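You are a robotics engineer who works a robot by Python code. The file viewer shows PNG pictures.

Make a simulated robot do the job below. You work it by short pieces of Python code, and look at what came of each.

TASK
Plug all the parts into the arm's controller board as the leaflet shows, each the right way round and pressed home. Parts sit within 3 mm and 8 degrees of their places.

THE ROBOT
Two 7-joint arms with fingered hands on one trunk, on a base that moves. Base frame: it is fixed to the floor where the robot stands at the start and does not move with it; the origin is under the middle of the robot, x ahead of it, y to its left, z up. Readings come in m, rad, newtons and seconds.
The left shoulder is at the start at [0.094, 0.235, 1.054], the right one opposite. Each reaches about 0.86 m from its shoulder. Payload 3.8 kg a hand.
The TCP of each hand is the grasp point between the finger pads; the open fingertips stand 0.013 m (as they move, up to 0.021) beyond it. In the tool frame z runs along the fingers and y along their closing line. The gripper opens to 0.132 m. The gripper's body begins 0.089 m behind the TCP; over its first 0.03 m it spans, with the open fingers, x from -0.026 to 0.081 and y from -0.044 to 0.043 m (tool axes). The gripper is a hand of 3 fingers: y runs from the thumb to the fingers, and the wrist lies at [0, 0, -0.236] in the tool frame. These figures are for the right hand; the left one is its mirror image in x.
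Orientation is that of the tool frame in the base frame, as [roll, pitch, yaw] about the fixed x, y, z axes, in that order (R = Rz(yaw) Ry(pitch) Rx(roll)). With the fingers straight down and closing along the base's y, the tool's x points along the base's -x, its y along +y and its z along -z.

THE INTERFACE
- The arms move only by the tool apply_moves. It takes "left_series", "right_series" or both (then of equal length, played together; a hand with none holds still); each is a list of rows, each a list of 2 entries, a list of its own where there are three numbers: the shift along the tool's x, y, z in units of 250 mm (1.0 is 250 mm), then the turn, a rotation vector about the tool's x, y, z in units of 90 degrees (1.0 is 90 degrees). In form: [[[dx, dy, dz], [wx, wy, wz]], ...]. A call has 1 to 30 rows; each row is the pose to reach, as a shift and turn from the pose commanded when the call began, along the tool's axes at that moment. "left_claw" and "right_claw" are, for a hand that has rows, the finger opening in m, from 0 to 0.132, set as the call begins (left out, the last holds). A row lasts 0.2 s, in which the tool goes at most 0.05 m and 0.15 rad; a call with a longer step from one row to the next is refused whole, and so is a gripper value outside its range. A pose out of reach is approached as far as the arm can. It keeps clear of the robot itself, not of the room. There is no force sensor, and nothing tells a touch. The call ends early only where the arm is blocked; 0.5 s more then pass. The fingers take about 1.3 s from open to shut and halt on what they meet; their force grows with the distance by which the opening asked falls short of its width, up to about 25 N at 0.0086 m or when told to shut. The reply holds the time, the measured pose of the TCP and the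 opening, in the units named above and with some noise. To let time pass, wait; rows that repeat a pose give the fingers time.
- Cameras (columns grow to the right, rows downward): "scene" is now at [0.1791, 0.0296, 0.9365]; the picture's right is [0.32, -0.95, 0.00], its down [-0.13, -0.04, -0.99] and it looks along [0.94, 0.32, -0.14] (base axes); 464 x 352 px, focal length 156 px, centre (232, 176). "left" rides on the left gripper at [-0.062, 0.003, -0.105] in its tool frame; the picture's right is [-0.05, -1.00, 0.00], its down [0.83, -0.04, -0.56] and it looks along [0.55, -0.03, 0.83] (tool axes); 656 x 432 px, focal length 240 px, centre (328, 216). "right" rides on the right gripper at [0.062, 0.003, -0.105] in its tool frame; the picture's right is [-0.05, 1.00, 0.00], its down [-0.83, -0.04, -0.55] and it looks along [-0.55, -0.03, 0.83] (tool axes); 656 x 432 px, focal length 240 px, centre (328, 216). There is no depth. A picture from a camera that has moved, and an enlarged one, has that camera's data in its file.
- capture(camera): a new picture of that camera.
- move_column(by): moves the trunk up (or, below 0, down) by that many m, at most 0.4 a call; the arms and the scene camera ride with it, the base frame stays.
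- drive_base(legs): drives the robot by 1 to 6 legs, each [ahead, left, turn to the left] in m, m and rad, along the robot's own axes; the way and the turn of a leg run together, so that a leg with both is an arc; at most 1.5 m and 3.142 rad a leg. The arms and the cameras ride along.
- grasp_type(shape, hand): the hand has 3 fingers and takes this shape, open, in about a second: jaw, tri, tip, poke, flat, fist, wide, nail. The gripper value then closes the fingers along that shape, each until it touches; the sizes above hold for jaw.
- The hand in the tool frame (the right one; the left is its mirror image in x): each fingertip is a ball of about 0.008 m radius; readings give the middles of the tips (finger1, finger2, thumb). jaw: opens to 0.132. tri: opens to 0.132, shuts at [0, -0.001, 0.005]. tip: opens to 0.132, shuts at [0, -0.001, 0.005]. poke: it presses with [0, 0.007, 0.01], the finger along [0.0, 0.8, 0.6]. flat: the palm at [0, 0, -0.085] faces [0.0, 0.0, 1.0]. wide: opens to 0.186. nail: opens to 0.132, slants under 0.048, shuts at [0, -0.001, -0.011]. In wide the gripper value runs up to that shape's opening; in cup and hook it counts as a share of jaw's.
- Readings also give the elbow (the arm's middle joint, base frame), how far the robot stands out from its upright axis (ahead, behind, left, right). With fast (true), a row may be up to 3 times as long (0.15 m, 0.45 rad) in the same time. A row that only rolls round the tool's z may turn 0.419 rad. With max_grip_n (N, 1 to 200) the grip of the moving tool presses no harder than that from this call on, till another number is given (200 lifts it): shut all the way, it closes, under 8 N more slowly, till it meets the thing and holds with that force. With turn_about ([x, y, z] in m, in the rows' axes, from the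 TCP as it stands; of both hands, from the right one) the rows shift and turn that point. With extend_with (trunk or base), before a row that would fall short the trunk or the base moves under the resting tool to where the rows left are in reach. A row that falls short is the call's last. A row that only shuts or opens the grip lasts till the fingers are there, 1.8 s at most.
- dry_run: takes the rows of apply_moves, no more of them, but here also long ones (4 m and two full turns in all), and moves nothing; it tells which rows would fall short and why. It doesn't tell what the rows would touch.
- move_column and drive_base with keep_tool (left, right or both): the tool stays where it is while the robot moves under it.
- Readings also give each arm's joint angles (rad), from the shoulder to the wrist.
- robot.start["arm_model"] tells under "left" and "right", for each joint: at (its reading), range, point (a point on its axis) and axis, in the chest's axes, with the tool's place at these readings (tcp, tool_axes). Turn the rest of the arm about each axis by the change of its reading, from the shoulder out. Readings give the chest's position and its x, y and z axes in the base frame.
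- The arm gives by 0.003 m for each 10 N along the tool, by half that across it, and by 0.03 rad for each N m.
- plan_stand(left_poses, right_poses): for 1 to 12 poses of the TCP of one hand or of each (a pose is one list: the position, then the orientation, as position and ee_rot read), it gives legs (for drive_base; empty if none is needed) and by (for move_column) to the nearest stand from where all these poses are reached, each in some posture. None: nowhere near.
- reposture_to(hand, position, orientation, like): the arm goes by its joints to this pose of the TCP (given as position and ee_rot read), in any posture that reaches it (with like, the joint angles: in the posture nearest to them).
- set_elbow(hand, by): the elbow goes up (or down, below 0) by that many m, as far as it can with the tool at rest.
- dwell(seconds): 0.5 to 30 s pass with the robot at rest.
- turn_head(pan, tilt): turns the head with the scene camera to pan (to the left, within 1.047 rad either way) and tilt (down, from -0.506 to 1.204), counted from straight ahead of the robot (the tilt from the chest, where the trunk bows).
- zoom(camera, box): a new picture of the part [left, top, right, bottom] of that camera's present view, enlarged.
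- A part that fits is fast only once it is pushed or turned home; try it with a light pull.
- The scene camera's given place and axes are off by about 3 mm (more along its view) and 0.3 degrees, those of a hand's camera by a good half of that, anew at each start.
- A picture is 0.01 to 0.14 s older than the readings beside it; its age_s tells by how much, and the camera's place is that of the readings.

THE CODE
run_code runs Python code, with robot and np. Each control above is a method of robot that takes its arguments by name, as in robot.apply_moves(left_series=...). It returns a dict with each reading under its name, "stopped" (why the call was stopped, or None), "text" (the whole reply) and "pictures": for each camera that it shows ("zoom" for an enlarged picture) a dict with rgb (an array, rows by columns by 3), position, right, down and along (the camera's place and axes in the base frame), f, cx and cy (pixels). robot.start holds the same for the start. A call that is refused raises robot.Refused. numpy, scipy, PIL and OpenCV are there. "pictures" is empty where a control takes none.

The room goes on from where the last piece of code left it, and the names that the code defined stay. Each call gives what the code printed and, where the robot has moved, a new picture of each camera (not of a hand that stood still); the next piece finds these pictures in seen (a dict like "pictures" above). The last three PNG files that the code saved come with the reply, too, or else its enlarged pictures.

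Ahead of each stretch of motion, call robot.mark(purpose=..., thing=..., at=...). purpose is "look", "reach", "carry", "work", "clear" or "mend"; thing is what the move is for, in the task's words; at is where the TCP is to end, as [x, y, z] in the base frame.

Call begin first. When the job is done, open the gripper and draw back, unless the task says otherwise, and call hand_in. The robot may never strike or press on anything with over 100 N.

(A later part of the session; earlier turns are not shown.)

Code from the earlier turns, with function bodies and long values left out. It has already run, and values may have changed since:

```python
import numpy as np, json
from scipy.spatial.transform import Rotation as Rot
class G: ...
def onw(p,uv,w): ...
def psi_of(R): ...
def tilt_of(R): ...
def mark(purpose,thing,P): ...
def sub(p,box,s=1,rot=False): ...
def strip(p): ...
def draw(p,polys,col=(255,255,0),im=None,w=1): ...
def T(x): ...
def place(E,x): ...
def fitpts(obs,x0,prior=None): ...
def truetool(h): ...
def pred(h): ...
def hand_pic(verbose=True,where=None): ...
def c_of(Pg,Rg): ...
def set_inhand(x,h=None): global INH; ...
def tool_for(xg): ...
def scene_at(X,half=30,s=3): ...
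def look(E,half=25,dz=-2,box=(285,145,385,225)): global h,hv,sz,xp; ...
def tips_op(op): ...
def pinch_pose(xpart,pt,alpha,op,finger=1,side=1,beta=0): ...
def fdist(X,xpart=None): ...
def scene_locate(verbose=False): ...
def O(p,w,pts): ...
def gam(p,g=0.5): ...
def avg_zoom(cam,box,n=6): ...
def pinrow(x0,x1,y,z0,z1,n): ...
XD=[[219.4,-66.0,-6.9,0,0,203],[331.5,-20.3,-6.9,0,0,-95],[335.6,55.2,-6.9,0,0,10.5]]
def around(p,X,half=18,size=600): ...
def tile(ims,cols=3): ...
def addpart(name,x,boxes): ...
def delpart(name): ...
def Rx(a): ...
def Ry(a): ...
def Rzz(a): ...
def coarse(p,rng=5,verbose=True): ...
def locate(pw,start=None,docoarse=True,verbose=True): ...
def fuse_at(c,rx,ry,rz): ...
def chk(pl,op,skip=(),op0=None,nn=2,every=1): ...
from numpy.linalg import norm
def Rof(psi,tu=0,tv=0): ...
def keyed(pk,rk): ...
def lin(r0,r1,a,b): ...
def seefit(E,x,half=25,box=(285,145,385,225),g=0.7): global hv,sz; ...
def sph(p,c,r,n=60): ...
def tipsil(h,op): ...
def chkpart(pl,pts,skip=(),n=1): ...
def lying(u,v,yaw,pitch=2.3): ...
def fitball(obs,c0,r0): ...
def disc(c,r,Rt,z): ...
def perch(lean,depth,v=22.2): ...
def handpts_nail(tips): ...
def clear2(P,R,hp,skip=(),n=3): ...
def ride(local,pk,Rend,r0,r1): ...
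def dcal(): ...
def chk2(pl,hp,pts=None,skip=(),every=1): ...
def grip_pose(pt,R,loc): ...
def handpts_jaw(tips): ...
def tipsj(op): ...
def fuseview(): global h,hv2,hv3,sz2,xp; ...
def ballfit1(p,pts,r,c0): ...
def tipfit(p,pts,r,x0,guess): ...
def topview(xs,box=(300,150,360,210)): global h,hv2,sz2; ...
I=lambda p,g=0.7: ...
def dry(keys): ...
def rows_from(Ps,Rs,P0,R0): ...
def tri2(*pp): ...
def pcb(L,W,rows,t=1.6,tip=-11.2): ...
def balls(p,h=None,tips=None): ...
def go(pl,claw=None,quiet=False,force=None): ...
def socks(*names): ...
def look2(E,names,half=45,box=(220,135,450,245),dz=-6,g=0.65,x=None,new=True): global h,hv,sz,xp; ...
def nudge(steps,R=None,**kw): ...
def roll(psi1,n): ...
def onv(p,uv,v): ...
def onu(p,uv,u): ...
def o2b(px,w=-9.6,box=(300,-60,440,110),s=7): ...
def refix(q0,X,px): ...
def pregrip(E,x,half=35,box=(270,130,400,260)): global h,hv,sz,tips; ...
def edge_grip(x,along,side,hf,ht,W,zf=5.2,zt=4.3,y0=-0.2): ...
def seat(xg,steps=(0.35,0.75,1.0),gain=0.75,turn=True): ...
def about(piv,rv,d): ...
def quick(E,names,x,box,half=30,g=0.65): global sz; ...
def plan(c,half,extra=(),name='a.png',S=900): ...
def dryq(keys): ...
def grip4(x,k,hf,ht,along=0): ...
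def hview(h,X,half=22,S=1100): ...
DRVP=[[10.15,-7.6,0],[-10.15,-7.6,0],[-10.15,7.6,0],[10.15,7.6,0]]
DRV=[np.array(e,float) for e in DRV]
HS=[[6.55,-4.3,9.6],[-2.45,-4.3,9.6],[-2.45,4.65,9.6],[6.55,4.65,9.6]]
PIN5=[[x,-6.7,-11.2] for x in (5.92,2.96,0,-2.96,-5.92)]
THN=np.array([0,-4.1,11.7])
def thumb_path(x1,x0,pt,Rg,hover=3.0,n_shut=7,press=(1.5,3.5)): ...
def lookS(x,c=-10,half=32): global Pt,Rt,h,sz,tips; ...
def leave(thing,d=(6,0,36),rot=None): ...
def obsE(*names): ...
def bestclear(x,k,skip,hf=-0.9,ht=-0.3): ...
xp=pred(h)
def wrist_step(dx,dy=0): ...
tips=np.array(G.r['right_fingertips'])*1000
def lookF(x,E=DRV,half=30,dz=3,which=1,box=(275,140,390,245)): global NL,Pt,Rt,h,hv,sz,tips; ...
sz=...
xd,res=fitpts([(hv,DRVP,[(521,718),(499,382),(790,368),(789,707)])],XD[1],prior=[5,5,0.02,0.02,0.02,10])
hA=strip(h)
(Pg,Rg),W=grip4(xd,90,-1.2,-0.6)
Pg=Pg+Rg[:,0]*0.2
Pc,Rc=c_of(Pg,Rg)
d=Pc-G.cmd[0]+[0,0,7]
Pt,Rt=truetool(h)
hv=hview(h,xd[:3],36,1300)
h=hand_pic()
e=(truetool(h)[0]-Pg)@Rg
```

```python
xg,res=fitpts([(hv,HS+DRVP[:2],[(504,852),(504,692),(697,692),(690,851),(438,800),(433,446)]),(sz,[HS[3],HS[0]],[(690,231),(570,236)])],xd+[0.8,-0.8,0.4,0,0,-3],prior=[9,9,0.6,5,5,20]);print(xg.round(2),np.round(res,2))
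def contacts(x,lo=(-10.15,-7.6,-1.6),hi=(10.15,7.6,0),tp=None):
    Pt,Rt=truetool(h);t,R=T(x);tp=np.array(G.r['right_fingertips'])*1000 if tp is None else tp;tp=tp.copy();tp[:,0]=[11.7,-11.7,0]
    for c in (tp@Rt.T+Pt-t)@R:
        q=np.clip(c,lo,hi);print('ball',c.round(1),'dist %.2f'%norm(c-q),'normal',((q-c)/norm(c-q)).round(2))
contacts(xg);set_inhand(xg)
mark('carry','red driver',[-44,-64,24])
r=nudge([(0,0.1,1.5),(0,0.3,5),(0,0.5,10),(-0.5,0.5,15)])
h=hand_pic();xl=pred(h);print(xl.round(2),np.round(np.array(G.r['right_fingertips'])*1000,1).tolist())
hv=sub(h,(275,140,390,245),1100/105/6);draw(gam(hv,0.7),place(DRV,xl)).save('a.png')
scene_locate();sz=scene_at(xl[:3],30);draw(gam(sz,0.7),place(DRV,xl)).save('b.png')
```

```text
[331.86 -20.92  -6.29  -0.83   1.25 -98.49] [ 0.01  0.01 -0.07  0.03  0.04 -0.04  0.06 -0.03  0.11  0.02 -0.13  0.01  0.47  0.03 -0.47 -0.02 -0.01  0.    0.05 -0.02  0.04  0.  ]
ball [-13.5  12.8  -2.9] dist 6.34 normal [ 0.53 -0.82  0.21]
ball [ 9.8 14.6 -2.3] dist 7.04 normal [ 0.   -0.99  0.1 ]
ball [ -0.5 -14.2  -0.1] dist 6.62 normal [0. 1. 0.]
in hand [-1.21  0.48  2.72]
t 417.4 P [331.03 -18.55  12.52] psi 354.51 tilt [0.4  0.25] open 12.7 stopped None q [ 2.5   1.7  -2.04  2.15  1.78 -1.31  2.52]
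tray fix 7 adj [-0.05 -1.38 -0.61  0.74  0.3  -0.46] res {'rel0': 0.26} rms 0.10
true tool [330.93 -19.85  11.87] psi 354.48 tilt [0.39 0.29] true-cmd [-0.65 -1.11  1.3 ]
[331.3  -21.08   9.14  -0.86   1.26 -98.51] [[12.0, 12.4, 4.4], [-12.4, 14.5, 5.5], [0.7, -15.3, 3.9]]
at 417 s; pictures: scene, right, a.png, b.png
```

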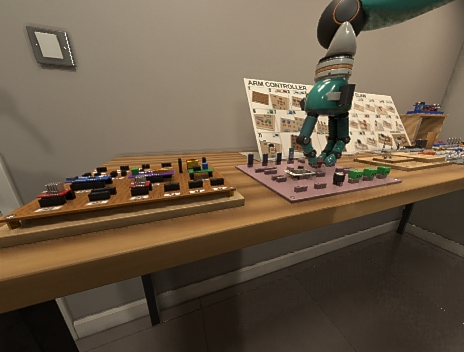

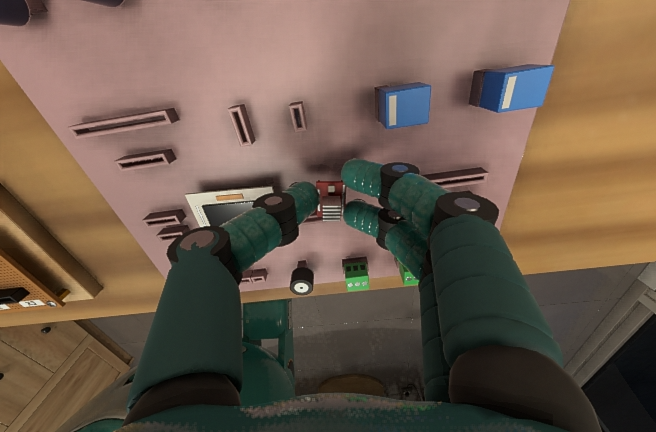

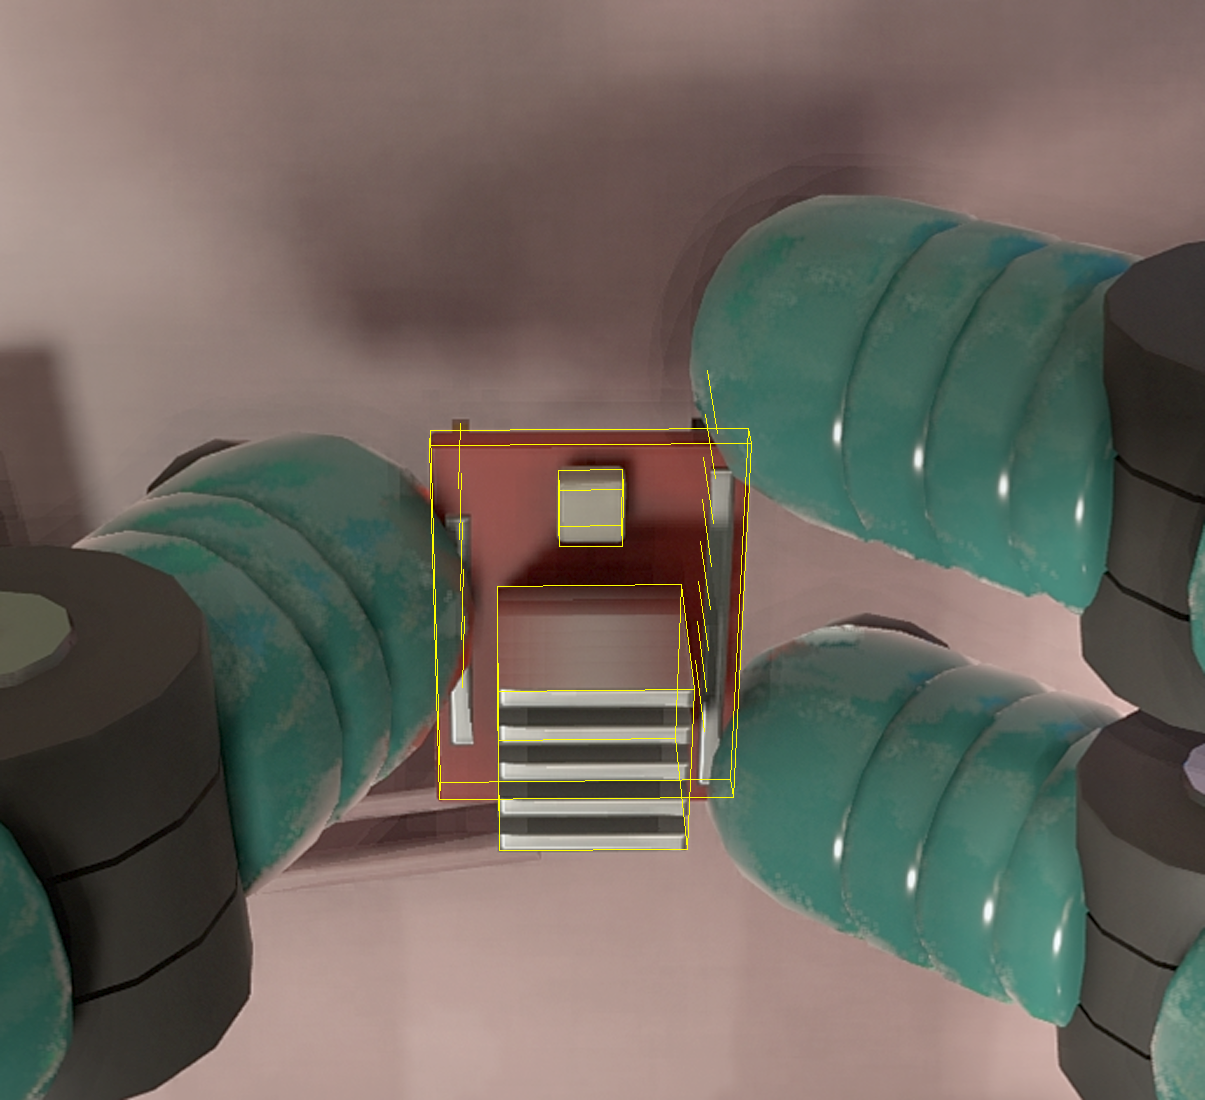

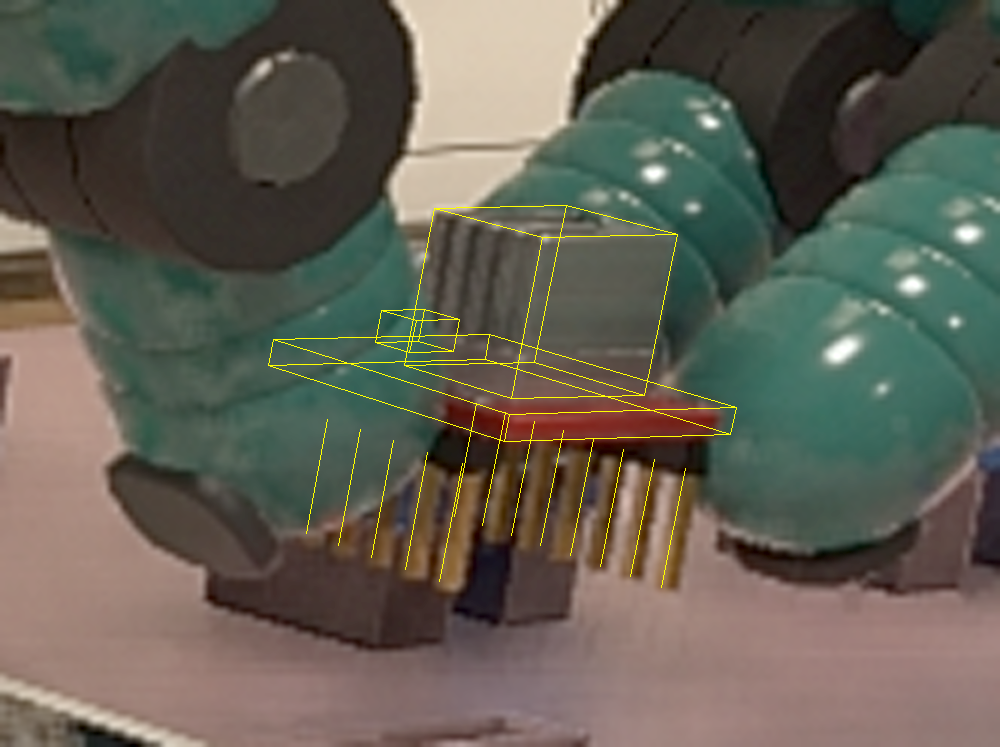

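```python
delpart('drv1')
Pg,Rg=tool_for([-44+0.03,-63.95,24.0,0,0,0]);ps=psi_of(Rg);print(Pg,ps,tilt_of(Rg))
print(clear2(Pg-[0,0,5],Rg,handpts_jaw(tipsj(13)),n=3),clear2(Pg-[0,0,5],Rg,handpts_jaw(tipsj(22)),n=3))
offB=np.array([0.0,-0.8,2.6]);Ph=Pg-offB;P0=G.cmd[0];a0=(psi_of(G.cmd[1])-360,*tilt_of(G.cmd[1]))
pl=keyed([(2,P0+[-4,0,15]),(5,P0+[-50,-7,40]),(10,(115,-50,58)),(14,(-15,-63,54)),(17,Ph+[1,0,13]),(20,Ph)],[(1,*a0)]+lin(1,18,a0,(ps,*tilt_of(Rg))))
chk2(pl,handpts_jaw(tipsj(13)),pts=[[x,y,-11.2] for x in(-9,9) for y in (-6.35,6.35)],every=3);tx=robot.dry_run(right_series=rows_from(*pl))['text'][:100];print(tx)
if tx.startswith('every'):
    r=go(pl)
    look2(DRV,('sM1a','sM1b'),25,(275,140,390,245))
```

```text
[-45.196  -64.5465  26.6898] 92.99718023867862 [0.9124 1.2007]
[(1.8, 'sM1a', 'f1'), (2.2, 'sM1b', 'th'), (6.7, 'board', 'thn')] [(4.5, 'sM1a', 'f1'), (5.2, 'sM1b', 'th'), (6.8, 'board', 'thn')]
rows 20 max step 38.3 mm 0.108 rad
0 [329.8 -19.8  17.4] [(14.5, 'hD2a', 'thn'), (16.3, 'rel0', 'f1d')] (12.9, 'hD2a')
3 [301.2 -23.7  45.9] [(35.9, 'disp.1', 'thn'), (37.9, 'disp.0', 'thn')] (37.4, 'disp.1')
6 [223.4 -35.7  56.4] [(47.8, 'disp.1', 'f2n'), (48.9, 'disp.0', 'f2n')] (50.4, 'disp.0')
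9 [114.3 -51.1  59.3] [(35.0, 'buck.2', 'f1n'), (35.8, 'sX2', 'thn')] (37.7, 'buck.0')
12 [  6.7 -62.6  56.9] [(22.6, 'M3.1', 'thn'), (30.5, 'pur.1', 'f1n')] (21.4, 'M3.1')
15 [-40.2 -64.8  44.6] [(20.9, 'M3.1', 'f2'), (21.7, 'M3.0', 'f2n')] (22.2, 'sM1a')
18 [-45.7 -64.9  27.7] [(6.6, 'sM1a', 'f1n'), (7.6, 'sM1b', 'th')] (5.3, 'sM1a')
19 [-45.9 -64.9  25.4] [(5.2, 'sM1a', 'f1'), (5.6, 'sM1b', 'th')] (3.0, 'sM1a')
every row is in reach
right fingertips at the last pose, as now bent (base frame): [[0.635, 0.49, 0.
t 421.9 P [-45.45 -62.83  26.82] psi 92.78 tilt [0.47 1.03] open 12.5 stopped None q [ 2.49  0.62 -1.66  1.89  1.93 -1.24  1.65]
board fix nh 2086 dpos [ 0.7  -1.71 -0.52] drot [-1.2  0.1  1.4]
true tool [-44.77 -64.58  26.28] psi 92.86 tilt [0.46 0.96] true-cmd [ 0.43 -0.83  2.2 ]
tips [[12.0, 12.4, 4.4], [-11.9, 12.7, 5.7], [0.2, -13.2, 4.5]] open 12.5
pred [-43.56 -63.99  23.58  -0.24   0.46  -0.13]
at 422 s; pictures: scene, right, a.png, b.png
```

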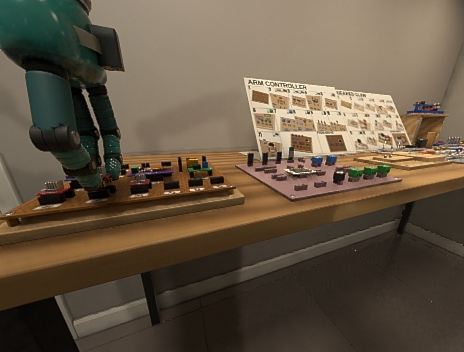

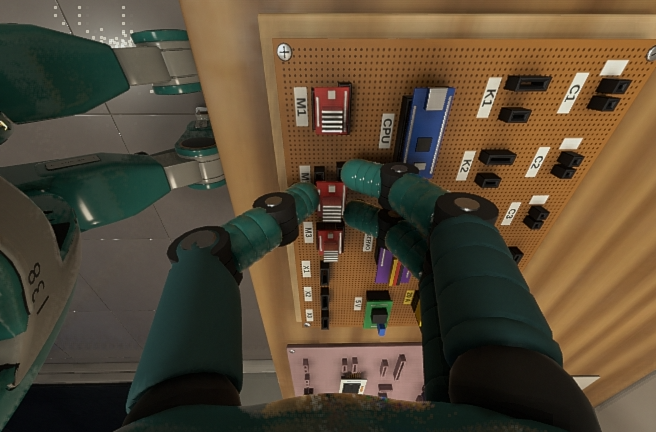

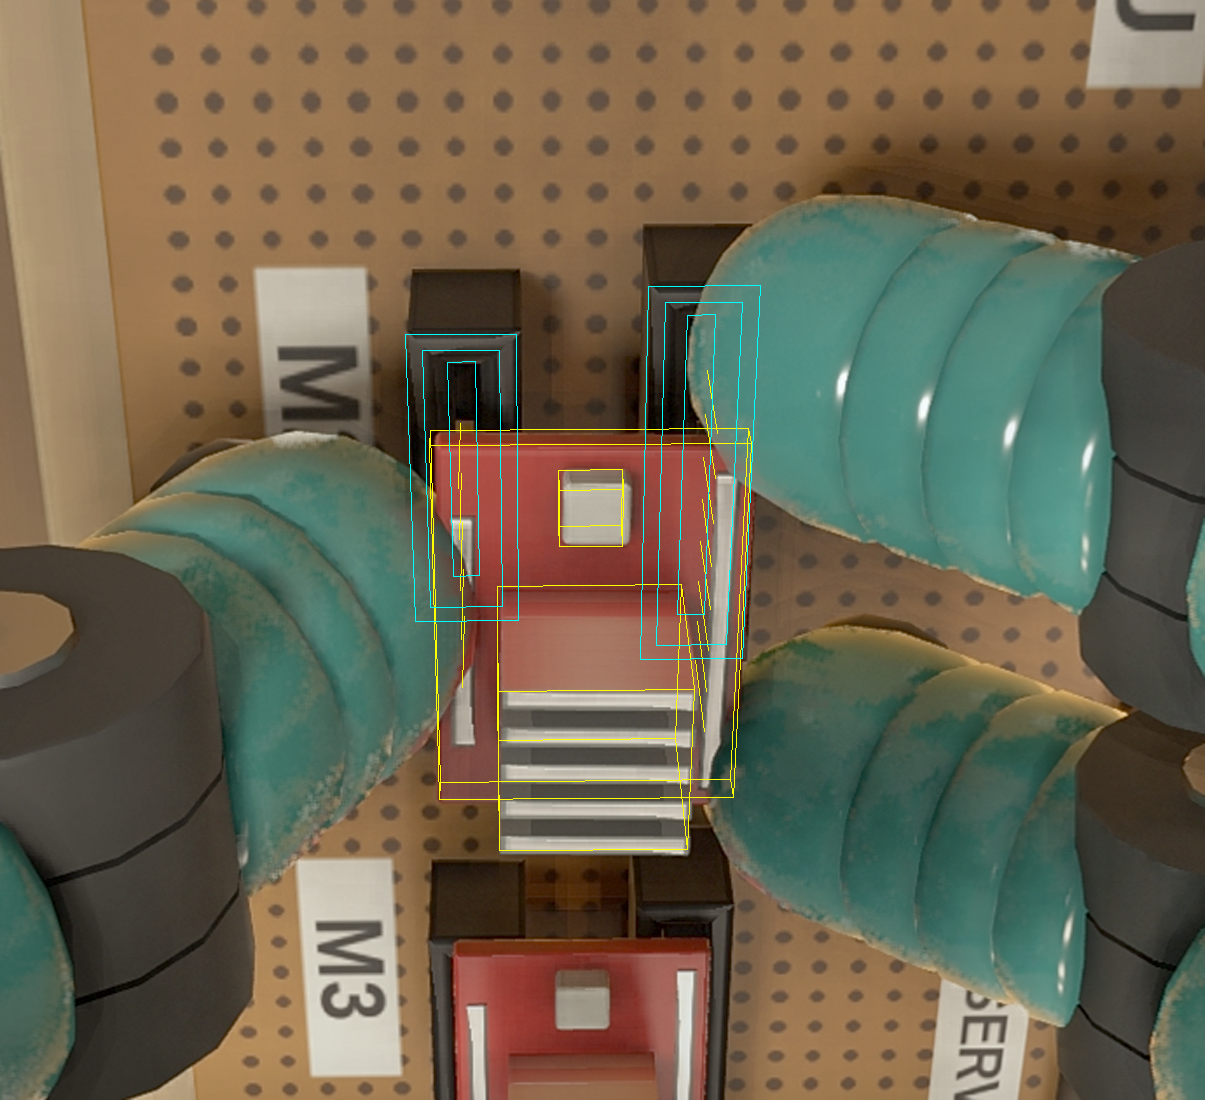

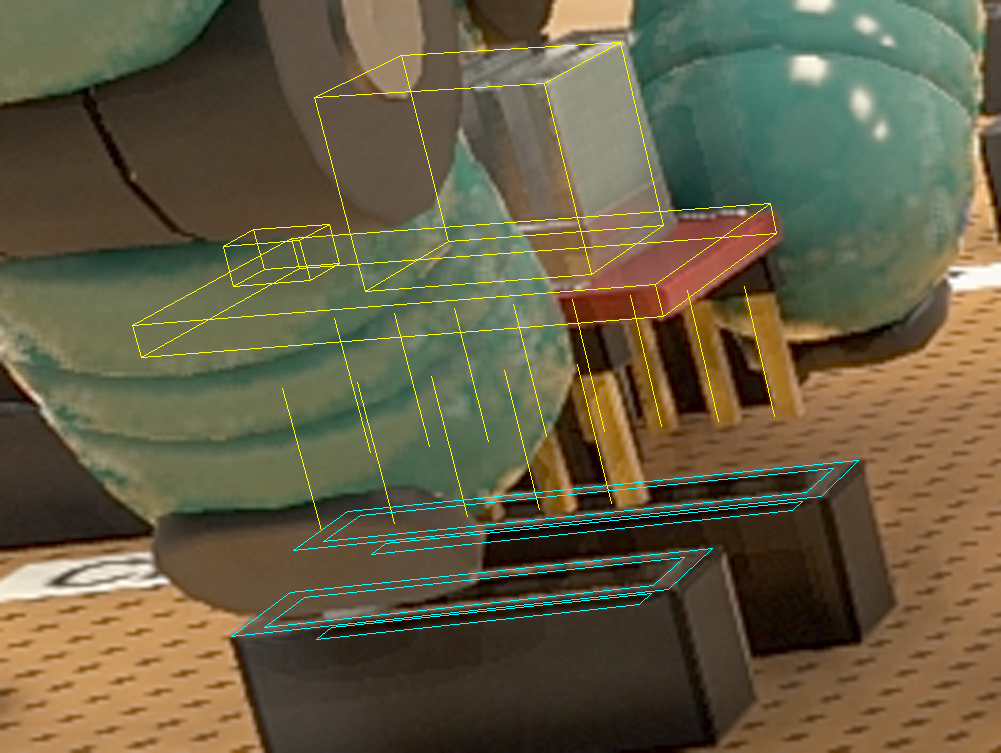

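```python
xh,res=fitpts([(hv,HS+DRVP[1:2],[(504,853),(503,692),(696,693),(690,854),(436,446)]),
 (sz,[PIN5[0],[8.7,6.0,-11.2],DRVP[0],DRVP[3],HS[0],HS[3]],[(626,504),(786,416),(658,286),(775,207),(548,80),(625,36)])],xp);print(xh.round(2),np.round(res,2))
set_inhand(xh)
r=seat([-43.97,-63.95,19.1,0,0,0],gain=0.85)
look2(DRV,('sM1a','sM1b'),25,(275,140,390,245))
```

```text
[-43.28 -63.95  23.49  -0.01  -0.82  -0.77] [-0.06 -0.    0.01 -0.04  0.1  -0.06 -0.01 -0.04 -0.11  0.03 -0.21  0.01 -0.03 -0.03  0.12 -0.17  0.17 -0.39  0.    0.15 -0.    0.35]
in hand [-1.49  0.5   2.82]
move [-0.64 -0.02 -4.37] turn 1.12
t 422.7 P [-44.7  -63.61  21.22] psi 93.52 tilt [-0.08  1.23] open 12.5 stopped None q [ 2.48  0.62 -1.66  1.9   1.91 -1.23  1.64]
board fix nh 2058 dpos [-0.3  -0.78  1.71] drot [-1.4 -0.8  2.3]
true tool [-44.93 -64.4   22.97] psi 93.65 tilt [-0.04  1.15] true-cmd [ 0.81 -0.64  3.25]
tips [[12.0, 12.4, 4.4], [-11.9, 12.7, 5.7], [0.2, -13.2, 4.5]] open 12.5
pred [-43.48 -63.75  20.16   0.17  -0.34   0.03]
at 423 s; pictures: scene, right, a.png, b.png
```

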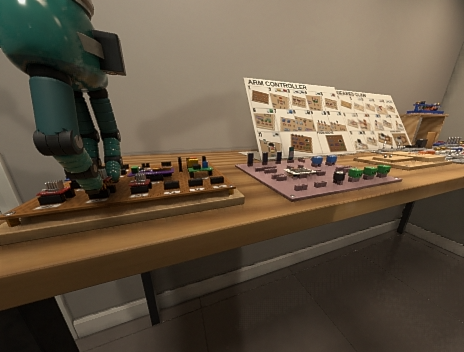

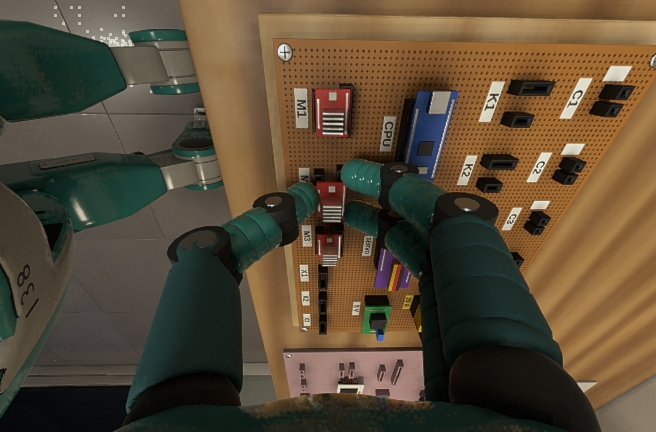

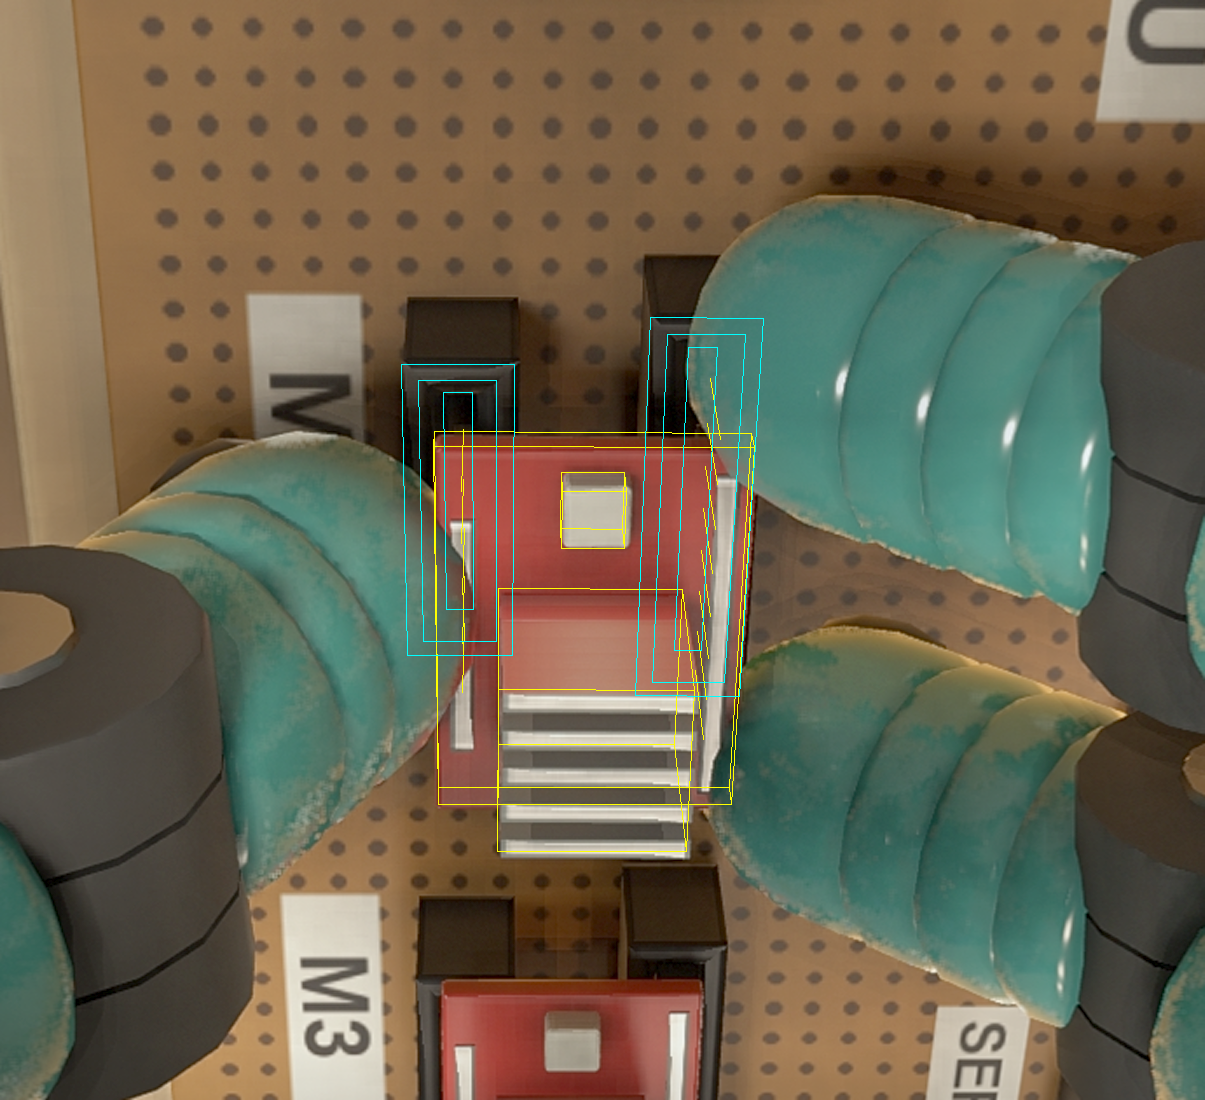

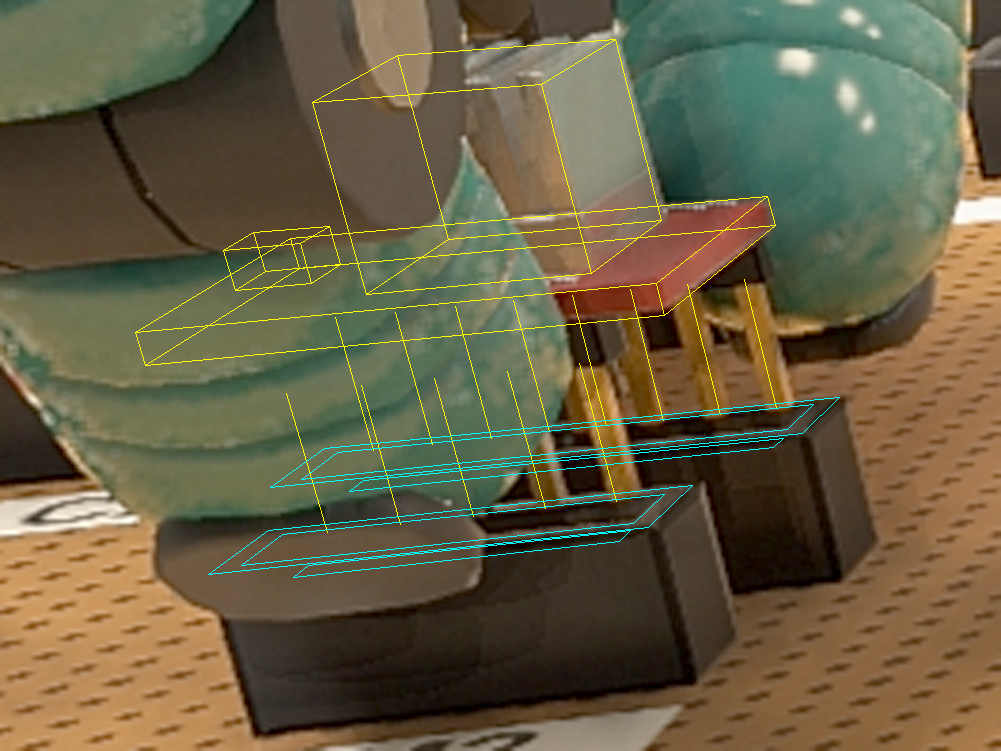

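```python
r=nudge([(-0.75,-0.2,-0.2),(-0.75,-0.2,-1.0)])
look2(DRV,('sM1a','sM1b'),25,(275,140,390,245))
```

```text
t 423.4 P [-46.68 -63.96  22.42] psi 93.52 tilt [0.04 1.24] open 12.1 stopped None q [ 2.48  0.61 -1.66  1.9   1.91 -1.23  1.64]
board fix nh 2044 dpos [ 0.71 -0.97 -0.18] drot [-1.5  0.5  2.3]
true tool [-46.03 -64.94  22.2 ] psi 93.66 tilt [0.01 1.16] true-cmd [ 0.46 -0.98  3.48]
tips [[12.0, 12.4, 4.4], [-11.8, 13.5, 5.1], [0.2, -13.2, 4.5]] open 12.1
pred [-44.57 -64.28  19.4    0.18  -0.38   0.03]
at 423 s; pictures: scene, a.png, b.png
```

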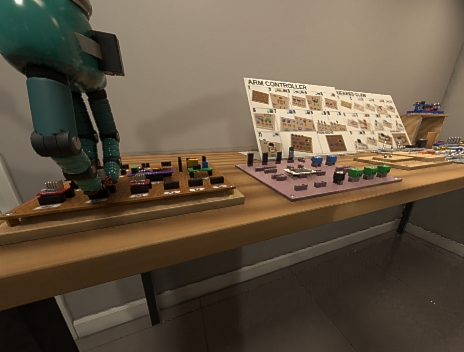

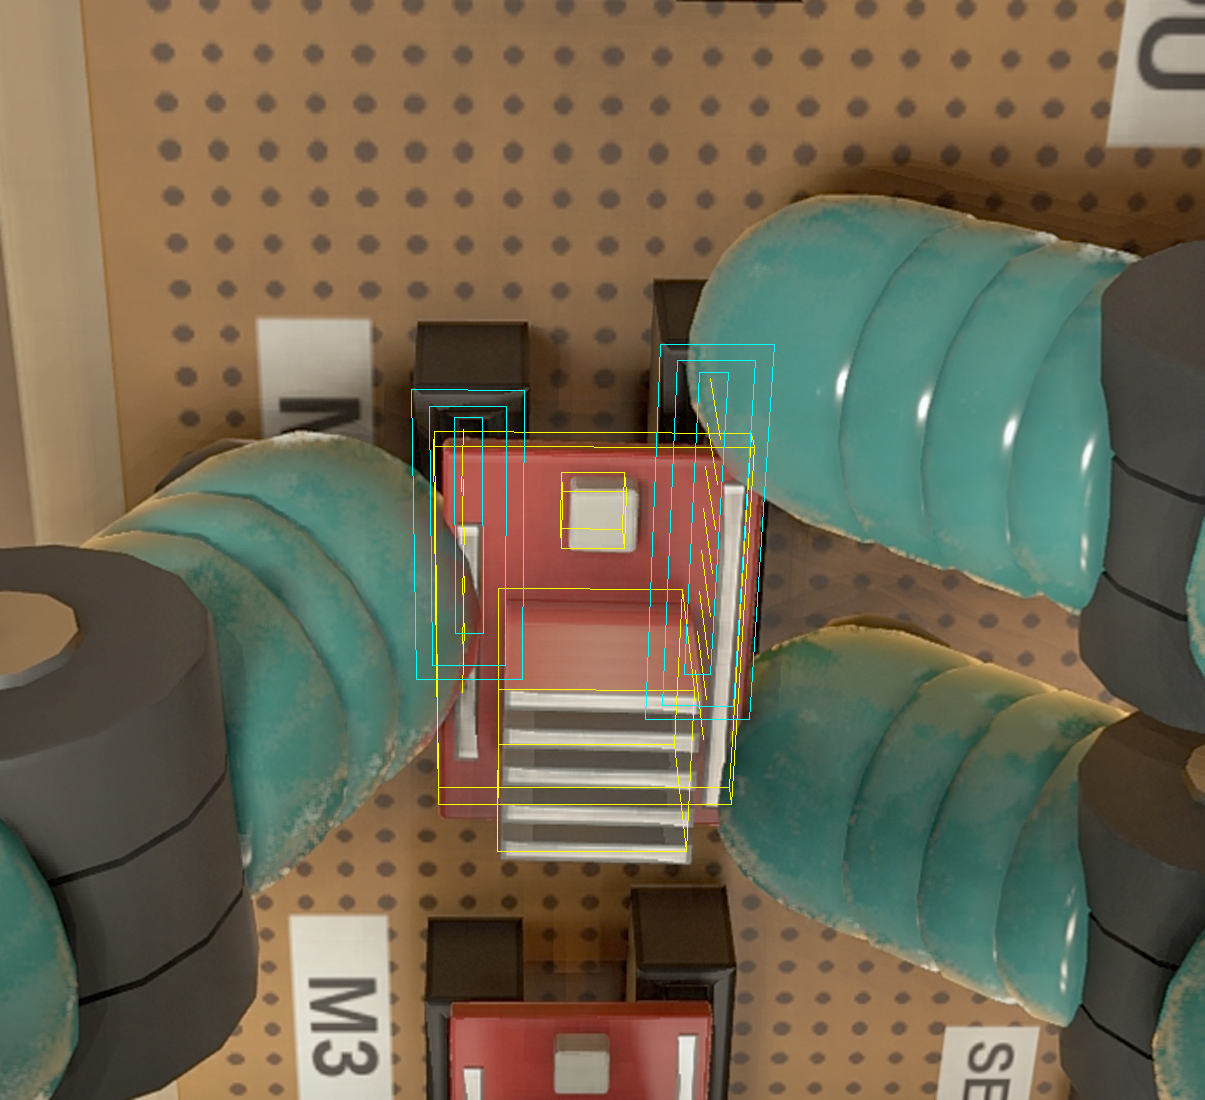

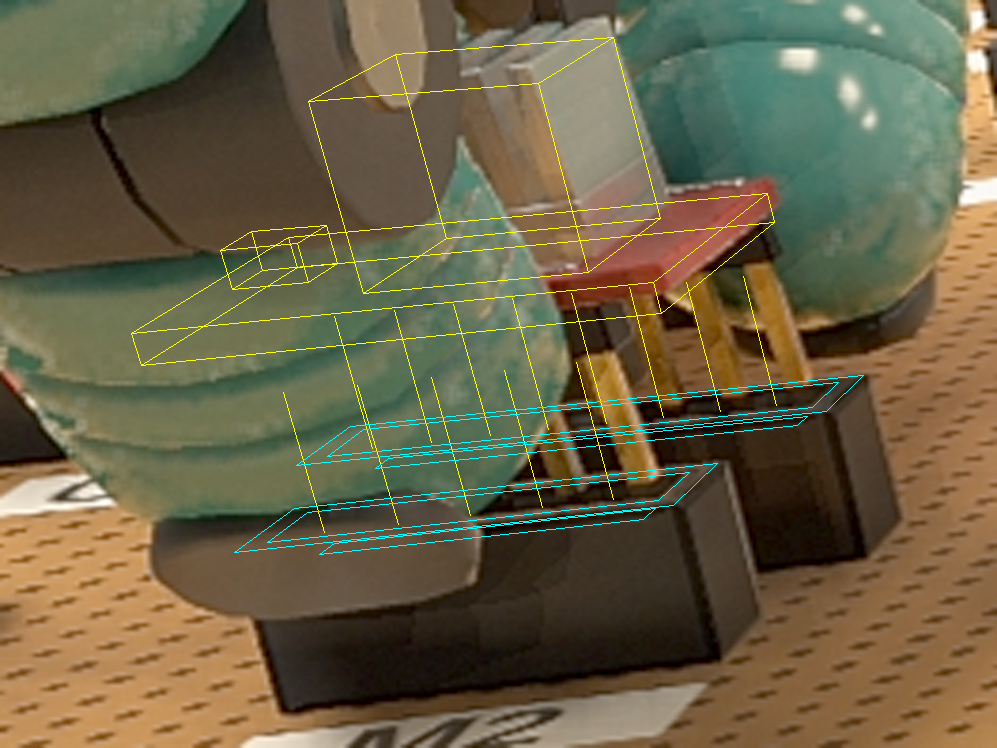

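```python
mark('work','red driver',[-43.5,-62,33])
P0,R0=G.cmd;R1=Rof(90,0,0);rv=Rot.from_matrix(R0.T@R1).as_rotvec()
F=[(0,0),(0.5,0),(7,0),(16,0.3),(22,0.75),(24,1)]
pl=(np.array([P0+[1.5*b,2*b,z] for z,b in F]),[R0@Rot.from_rotvec(rv*b).as_matrix() for z,b in F],P0,R0)
r=go(pl,claw=23,force=200)
look2(DRV,('sM1a','sM1b'),25,(275,125,390,230),x=[-43.97,-63.95,19.9,0,0,0])
```

```text
t 425.6 P [-45.45 -62.83  45.32] psi 90.03 tilt [-0.52 -0.03] open 23.5 stopped None q [ 2.5   0.65 -1.63  1.87  1.97 -1.26  1.66]
board fix nh 2296 dpos [ 1.38 -0.14 -0.55] drot [-0.4 -0.9  0.1]
true tool [-43.97 -63.    44.82] psi 90.03 tilt [-0.46 -0.06] true-cmd [ 1.02 -1.04  2.1 ]
tips [[12.2, 18.9, 4.5], [-12.0, 18.5, 5.0], [0.4, -20.3, 4.7]] open 23.5
pred [-43.97 -63.95  19.9    0.     0.     0.  ]
at 426 s; pictures: scene, right, a.png, b.png
```

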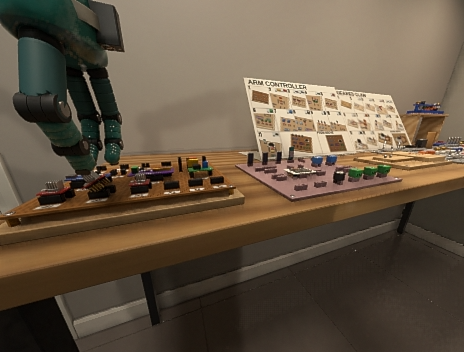

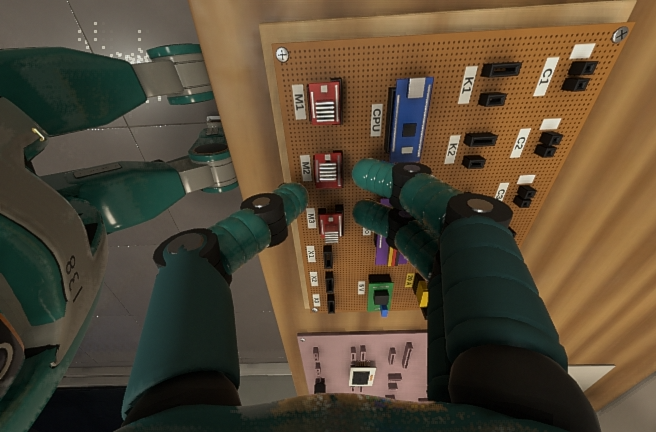

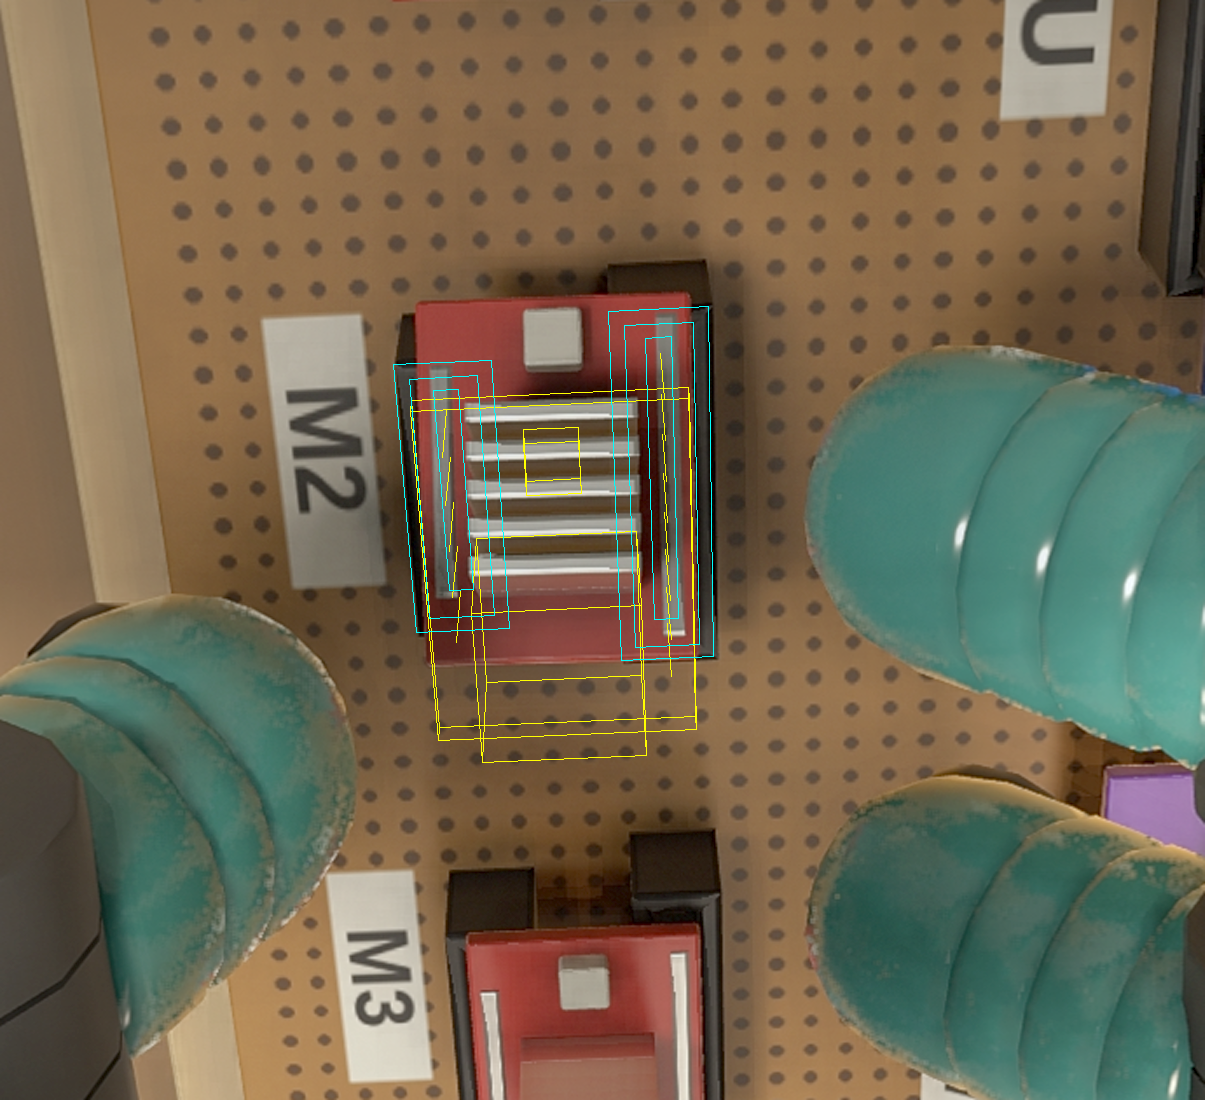

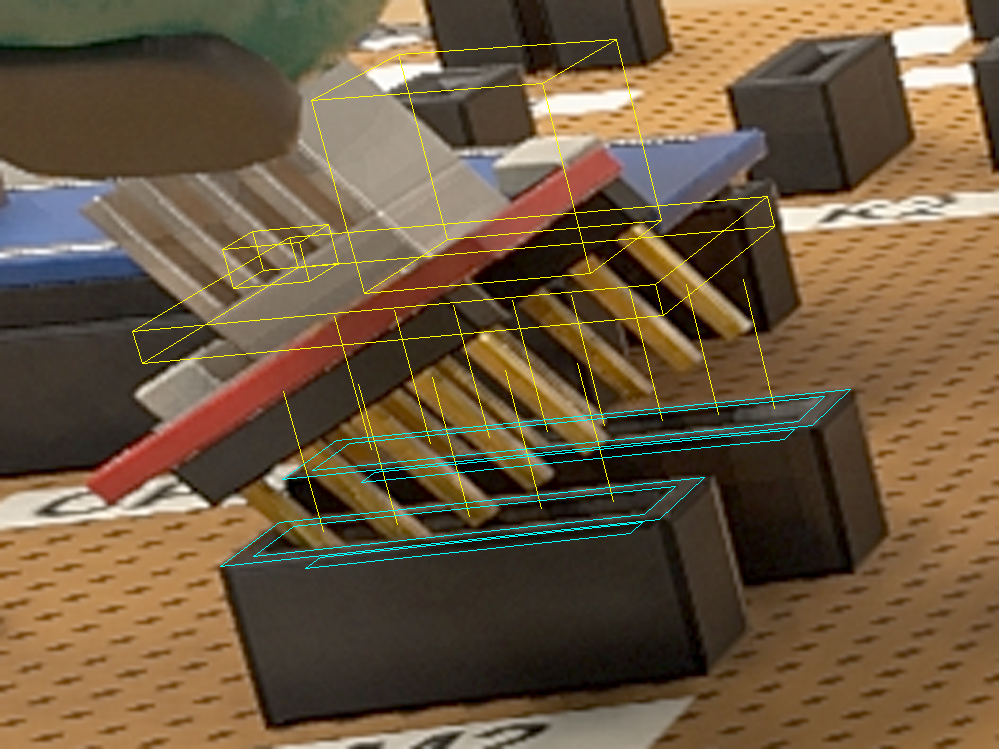

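```python
x1,res=fitpts([(hv,HS+DRVP,[(470,575),(465,404),(637,400),(641,568),(428,662),(416,302),(690,293),(692,658)]),
 (sz,[HS[1],HS[3],DRVP[1],DRVP[3],PIN5[0],[8.7,6.0,-11.2]],[(80,211),(345,58),(86,485),(603,146),(594,452),(738,337)])],[-49,-64,18.5,0,-26,0]);print(x1.round(2),np.round(res,2))
t,R=T(x1);print((np.array([[0,-6.35,-11.2],[0,6.35,-11.2],[-8.7,6.35,-11.2],[-5.9,-6.35,-11.2],[-2.45,0,9.6],[6.55,0,9.6],[10.15,0,0],[-10.15,0,0]])@R.T+t).round(2))
draw(gam(hv,0.65),place(DRV,x1)).save('a.png');draw(gam(sz,0.65),place(DRV,x1)).save('b.png')
```

```text
[-49.12 -63.91  17.99   0.9  -31.71  -1.25] [ 0.04  0.07  0.09 -0.01  0.04 -0.06  0.03  0.21 -0.19  0.05  0.01 -0.11 -0.15 -0.06  0.17 -0.11  0.19  0.3   0.13 -0.15 -0.36  0.1  -0.21 -0.04 -0.   -0.01
  0.3  -0.21]
[[-43.32 -70.22   8.38]
 [-43.14 -57.52   8.55]
 [-50.54 -57.36   3.98]
 [-48.33 -70.11   5.28]
 [-56.25 -63.91  24.87]
 [-48.59 -64.08  29.6 ]
 [-40.49 -64.1   23.33]
 [-57.75 -63.73  12.66]]
at 426 s; pictures: a.png, b.png
```

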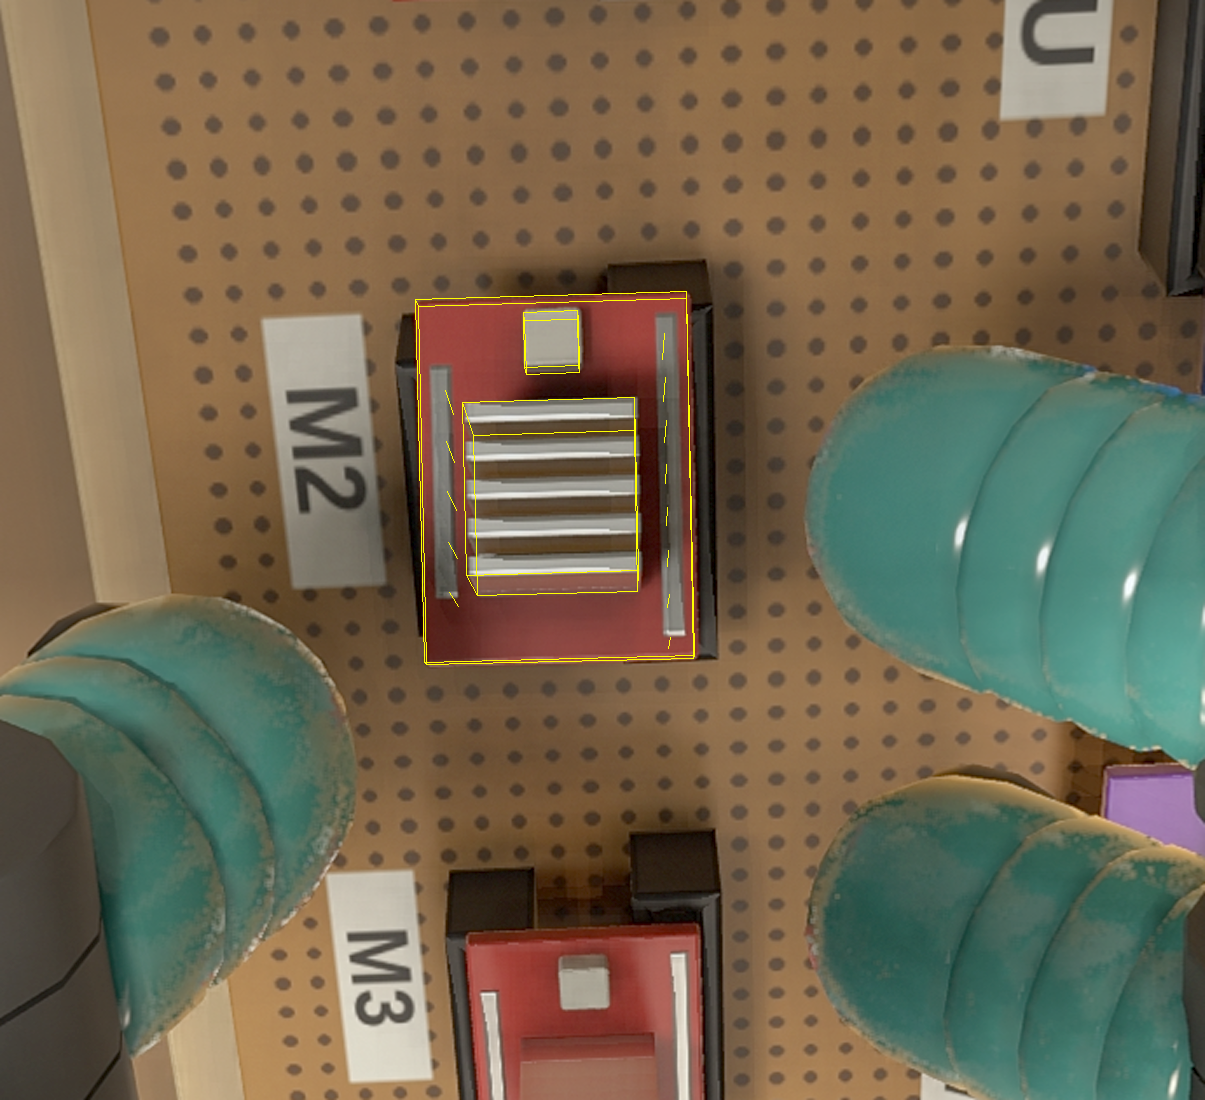

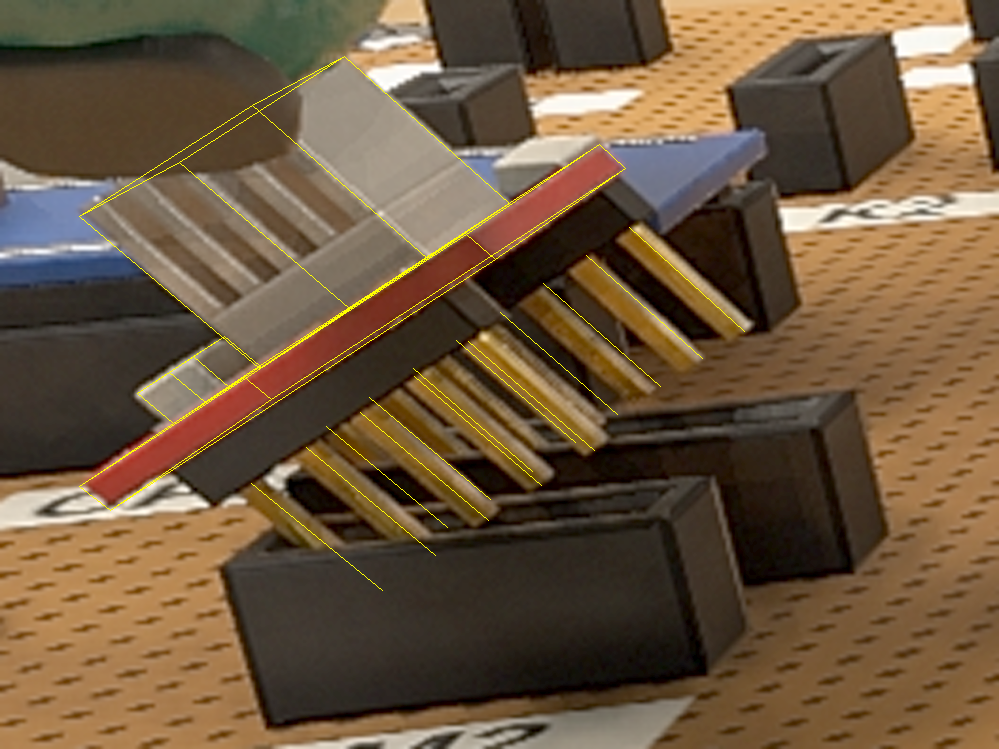

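```python
Rg=Rof(90,0,0);P0,R0=G.cmd
a=np.array([-54.8,-65.8,31.0])-Rg@THN-dcal();print(a,P0)
Ps=[P0+(np.r_[a[:2],P0[2]]-P0)*f for f in (0.15,0.4,0.65,0.85,1,1)]+[np.r_[a[:2],(P0[2]+a[2])/2],a]
r=go((np.array(Ps),[Rg]*len(Ps),P0,R0),claw=0)
def lookT(x,E=DRV,half=30,dz=3,box=(275,140,390,245),hand=False):
    global h,hv,sz,Pt,Rt,tips,NL
    h=hand_pic();Pt,Rt=truetool(h);tips=np.array(G.r['right_fingertips'])*1000;NL=Pt+Rt@np.array([0,tips[2][1]-2.8,tips[2][2]+9.7]);print(tips.round(1).tolist(),'thumb nail',NL.round(2))
    scene_locate();sz=scene_at(np.array(x[:3],float)+[0,0,dz],half)
    draw(sz,[np.array([NL-[0,0,1],NL+[0,0,1]]),np.array([NL-[1,0,0],NL+[1,0,0]])],col=(255,0,0),im=draw(gam(sz,0.65),place(E,x))).save('a.png')
    if hand: hv=sub(h,box,min(1600/(box[2]-box[0]),1100/(box[3]-box[1]))/6);draw(gam(hv,0.65),place(E,x)).save('b.png')
lookT(x1)
```

```text
[-55.8176 -60.6571  40.6006] [-44.989  -61.9603  42.7192]
t 427.6 P [-55.53 -59.71  42.62] psi 90.03 tilt [-0.52 -0.03] open 0.0 stopped None q [ 2.51  0.61 -1.64  1.84  1.98 -1.25  1.65]
board fix nh 2049 dpos [ 0.41 -2.23  0.46] drot [-0.3 -1.   0.9]
true tool [-55.02 -61.92  43.13] psi 90.08 tilt [-0.46 -0.05] true-cmd [ 0.8  -1.26  2.53]
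[[12.1, -0.1, 3.1], [-11.1, 1.0, 2.8], [0.3, -2.0, 0.3]] thumb nail [-55.09 -66.73  33.14]
at 428 s; pictures: scene, right, a.png
```

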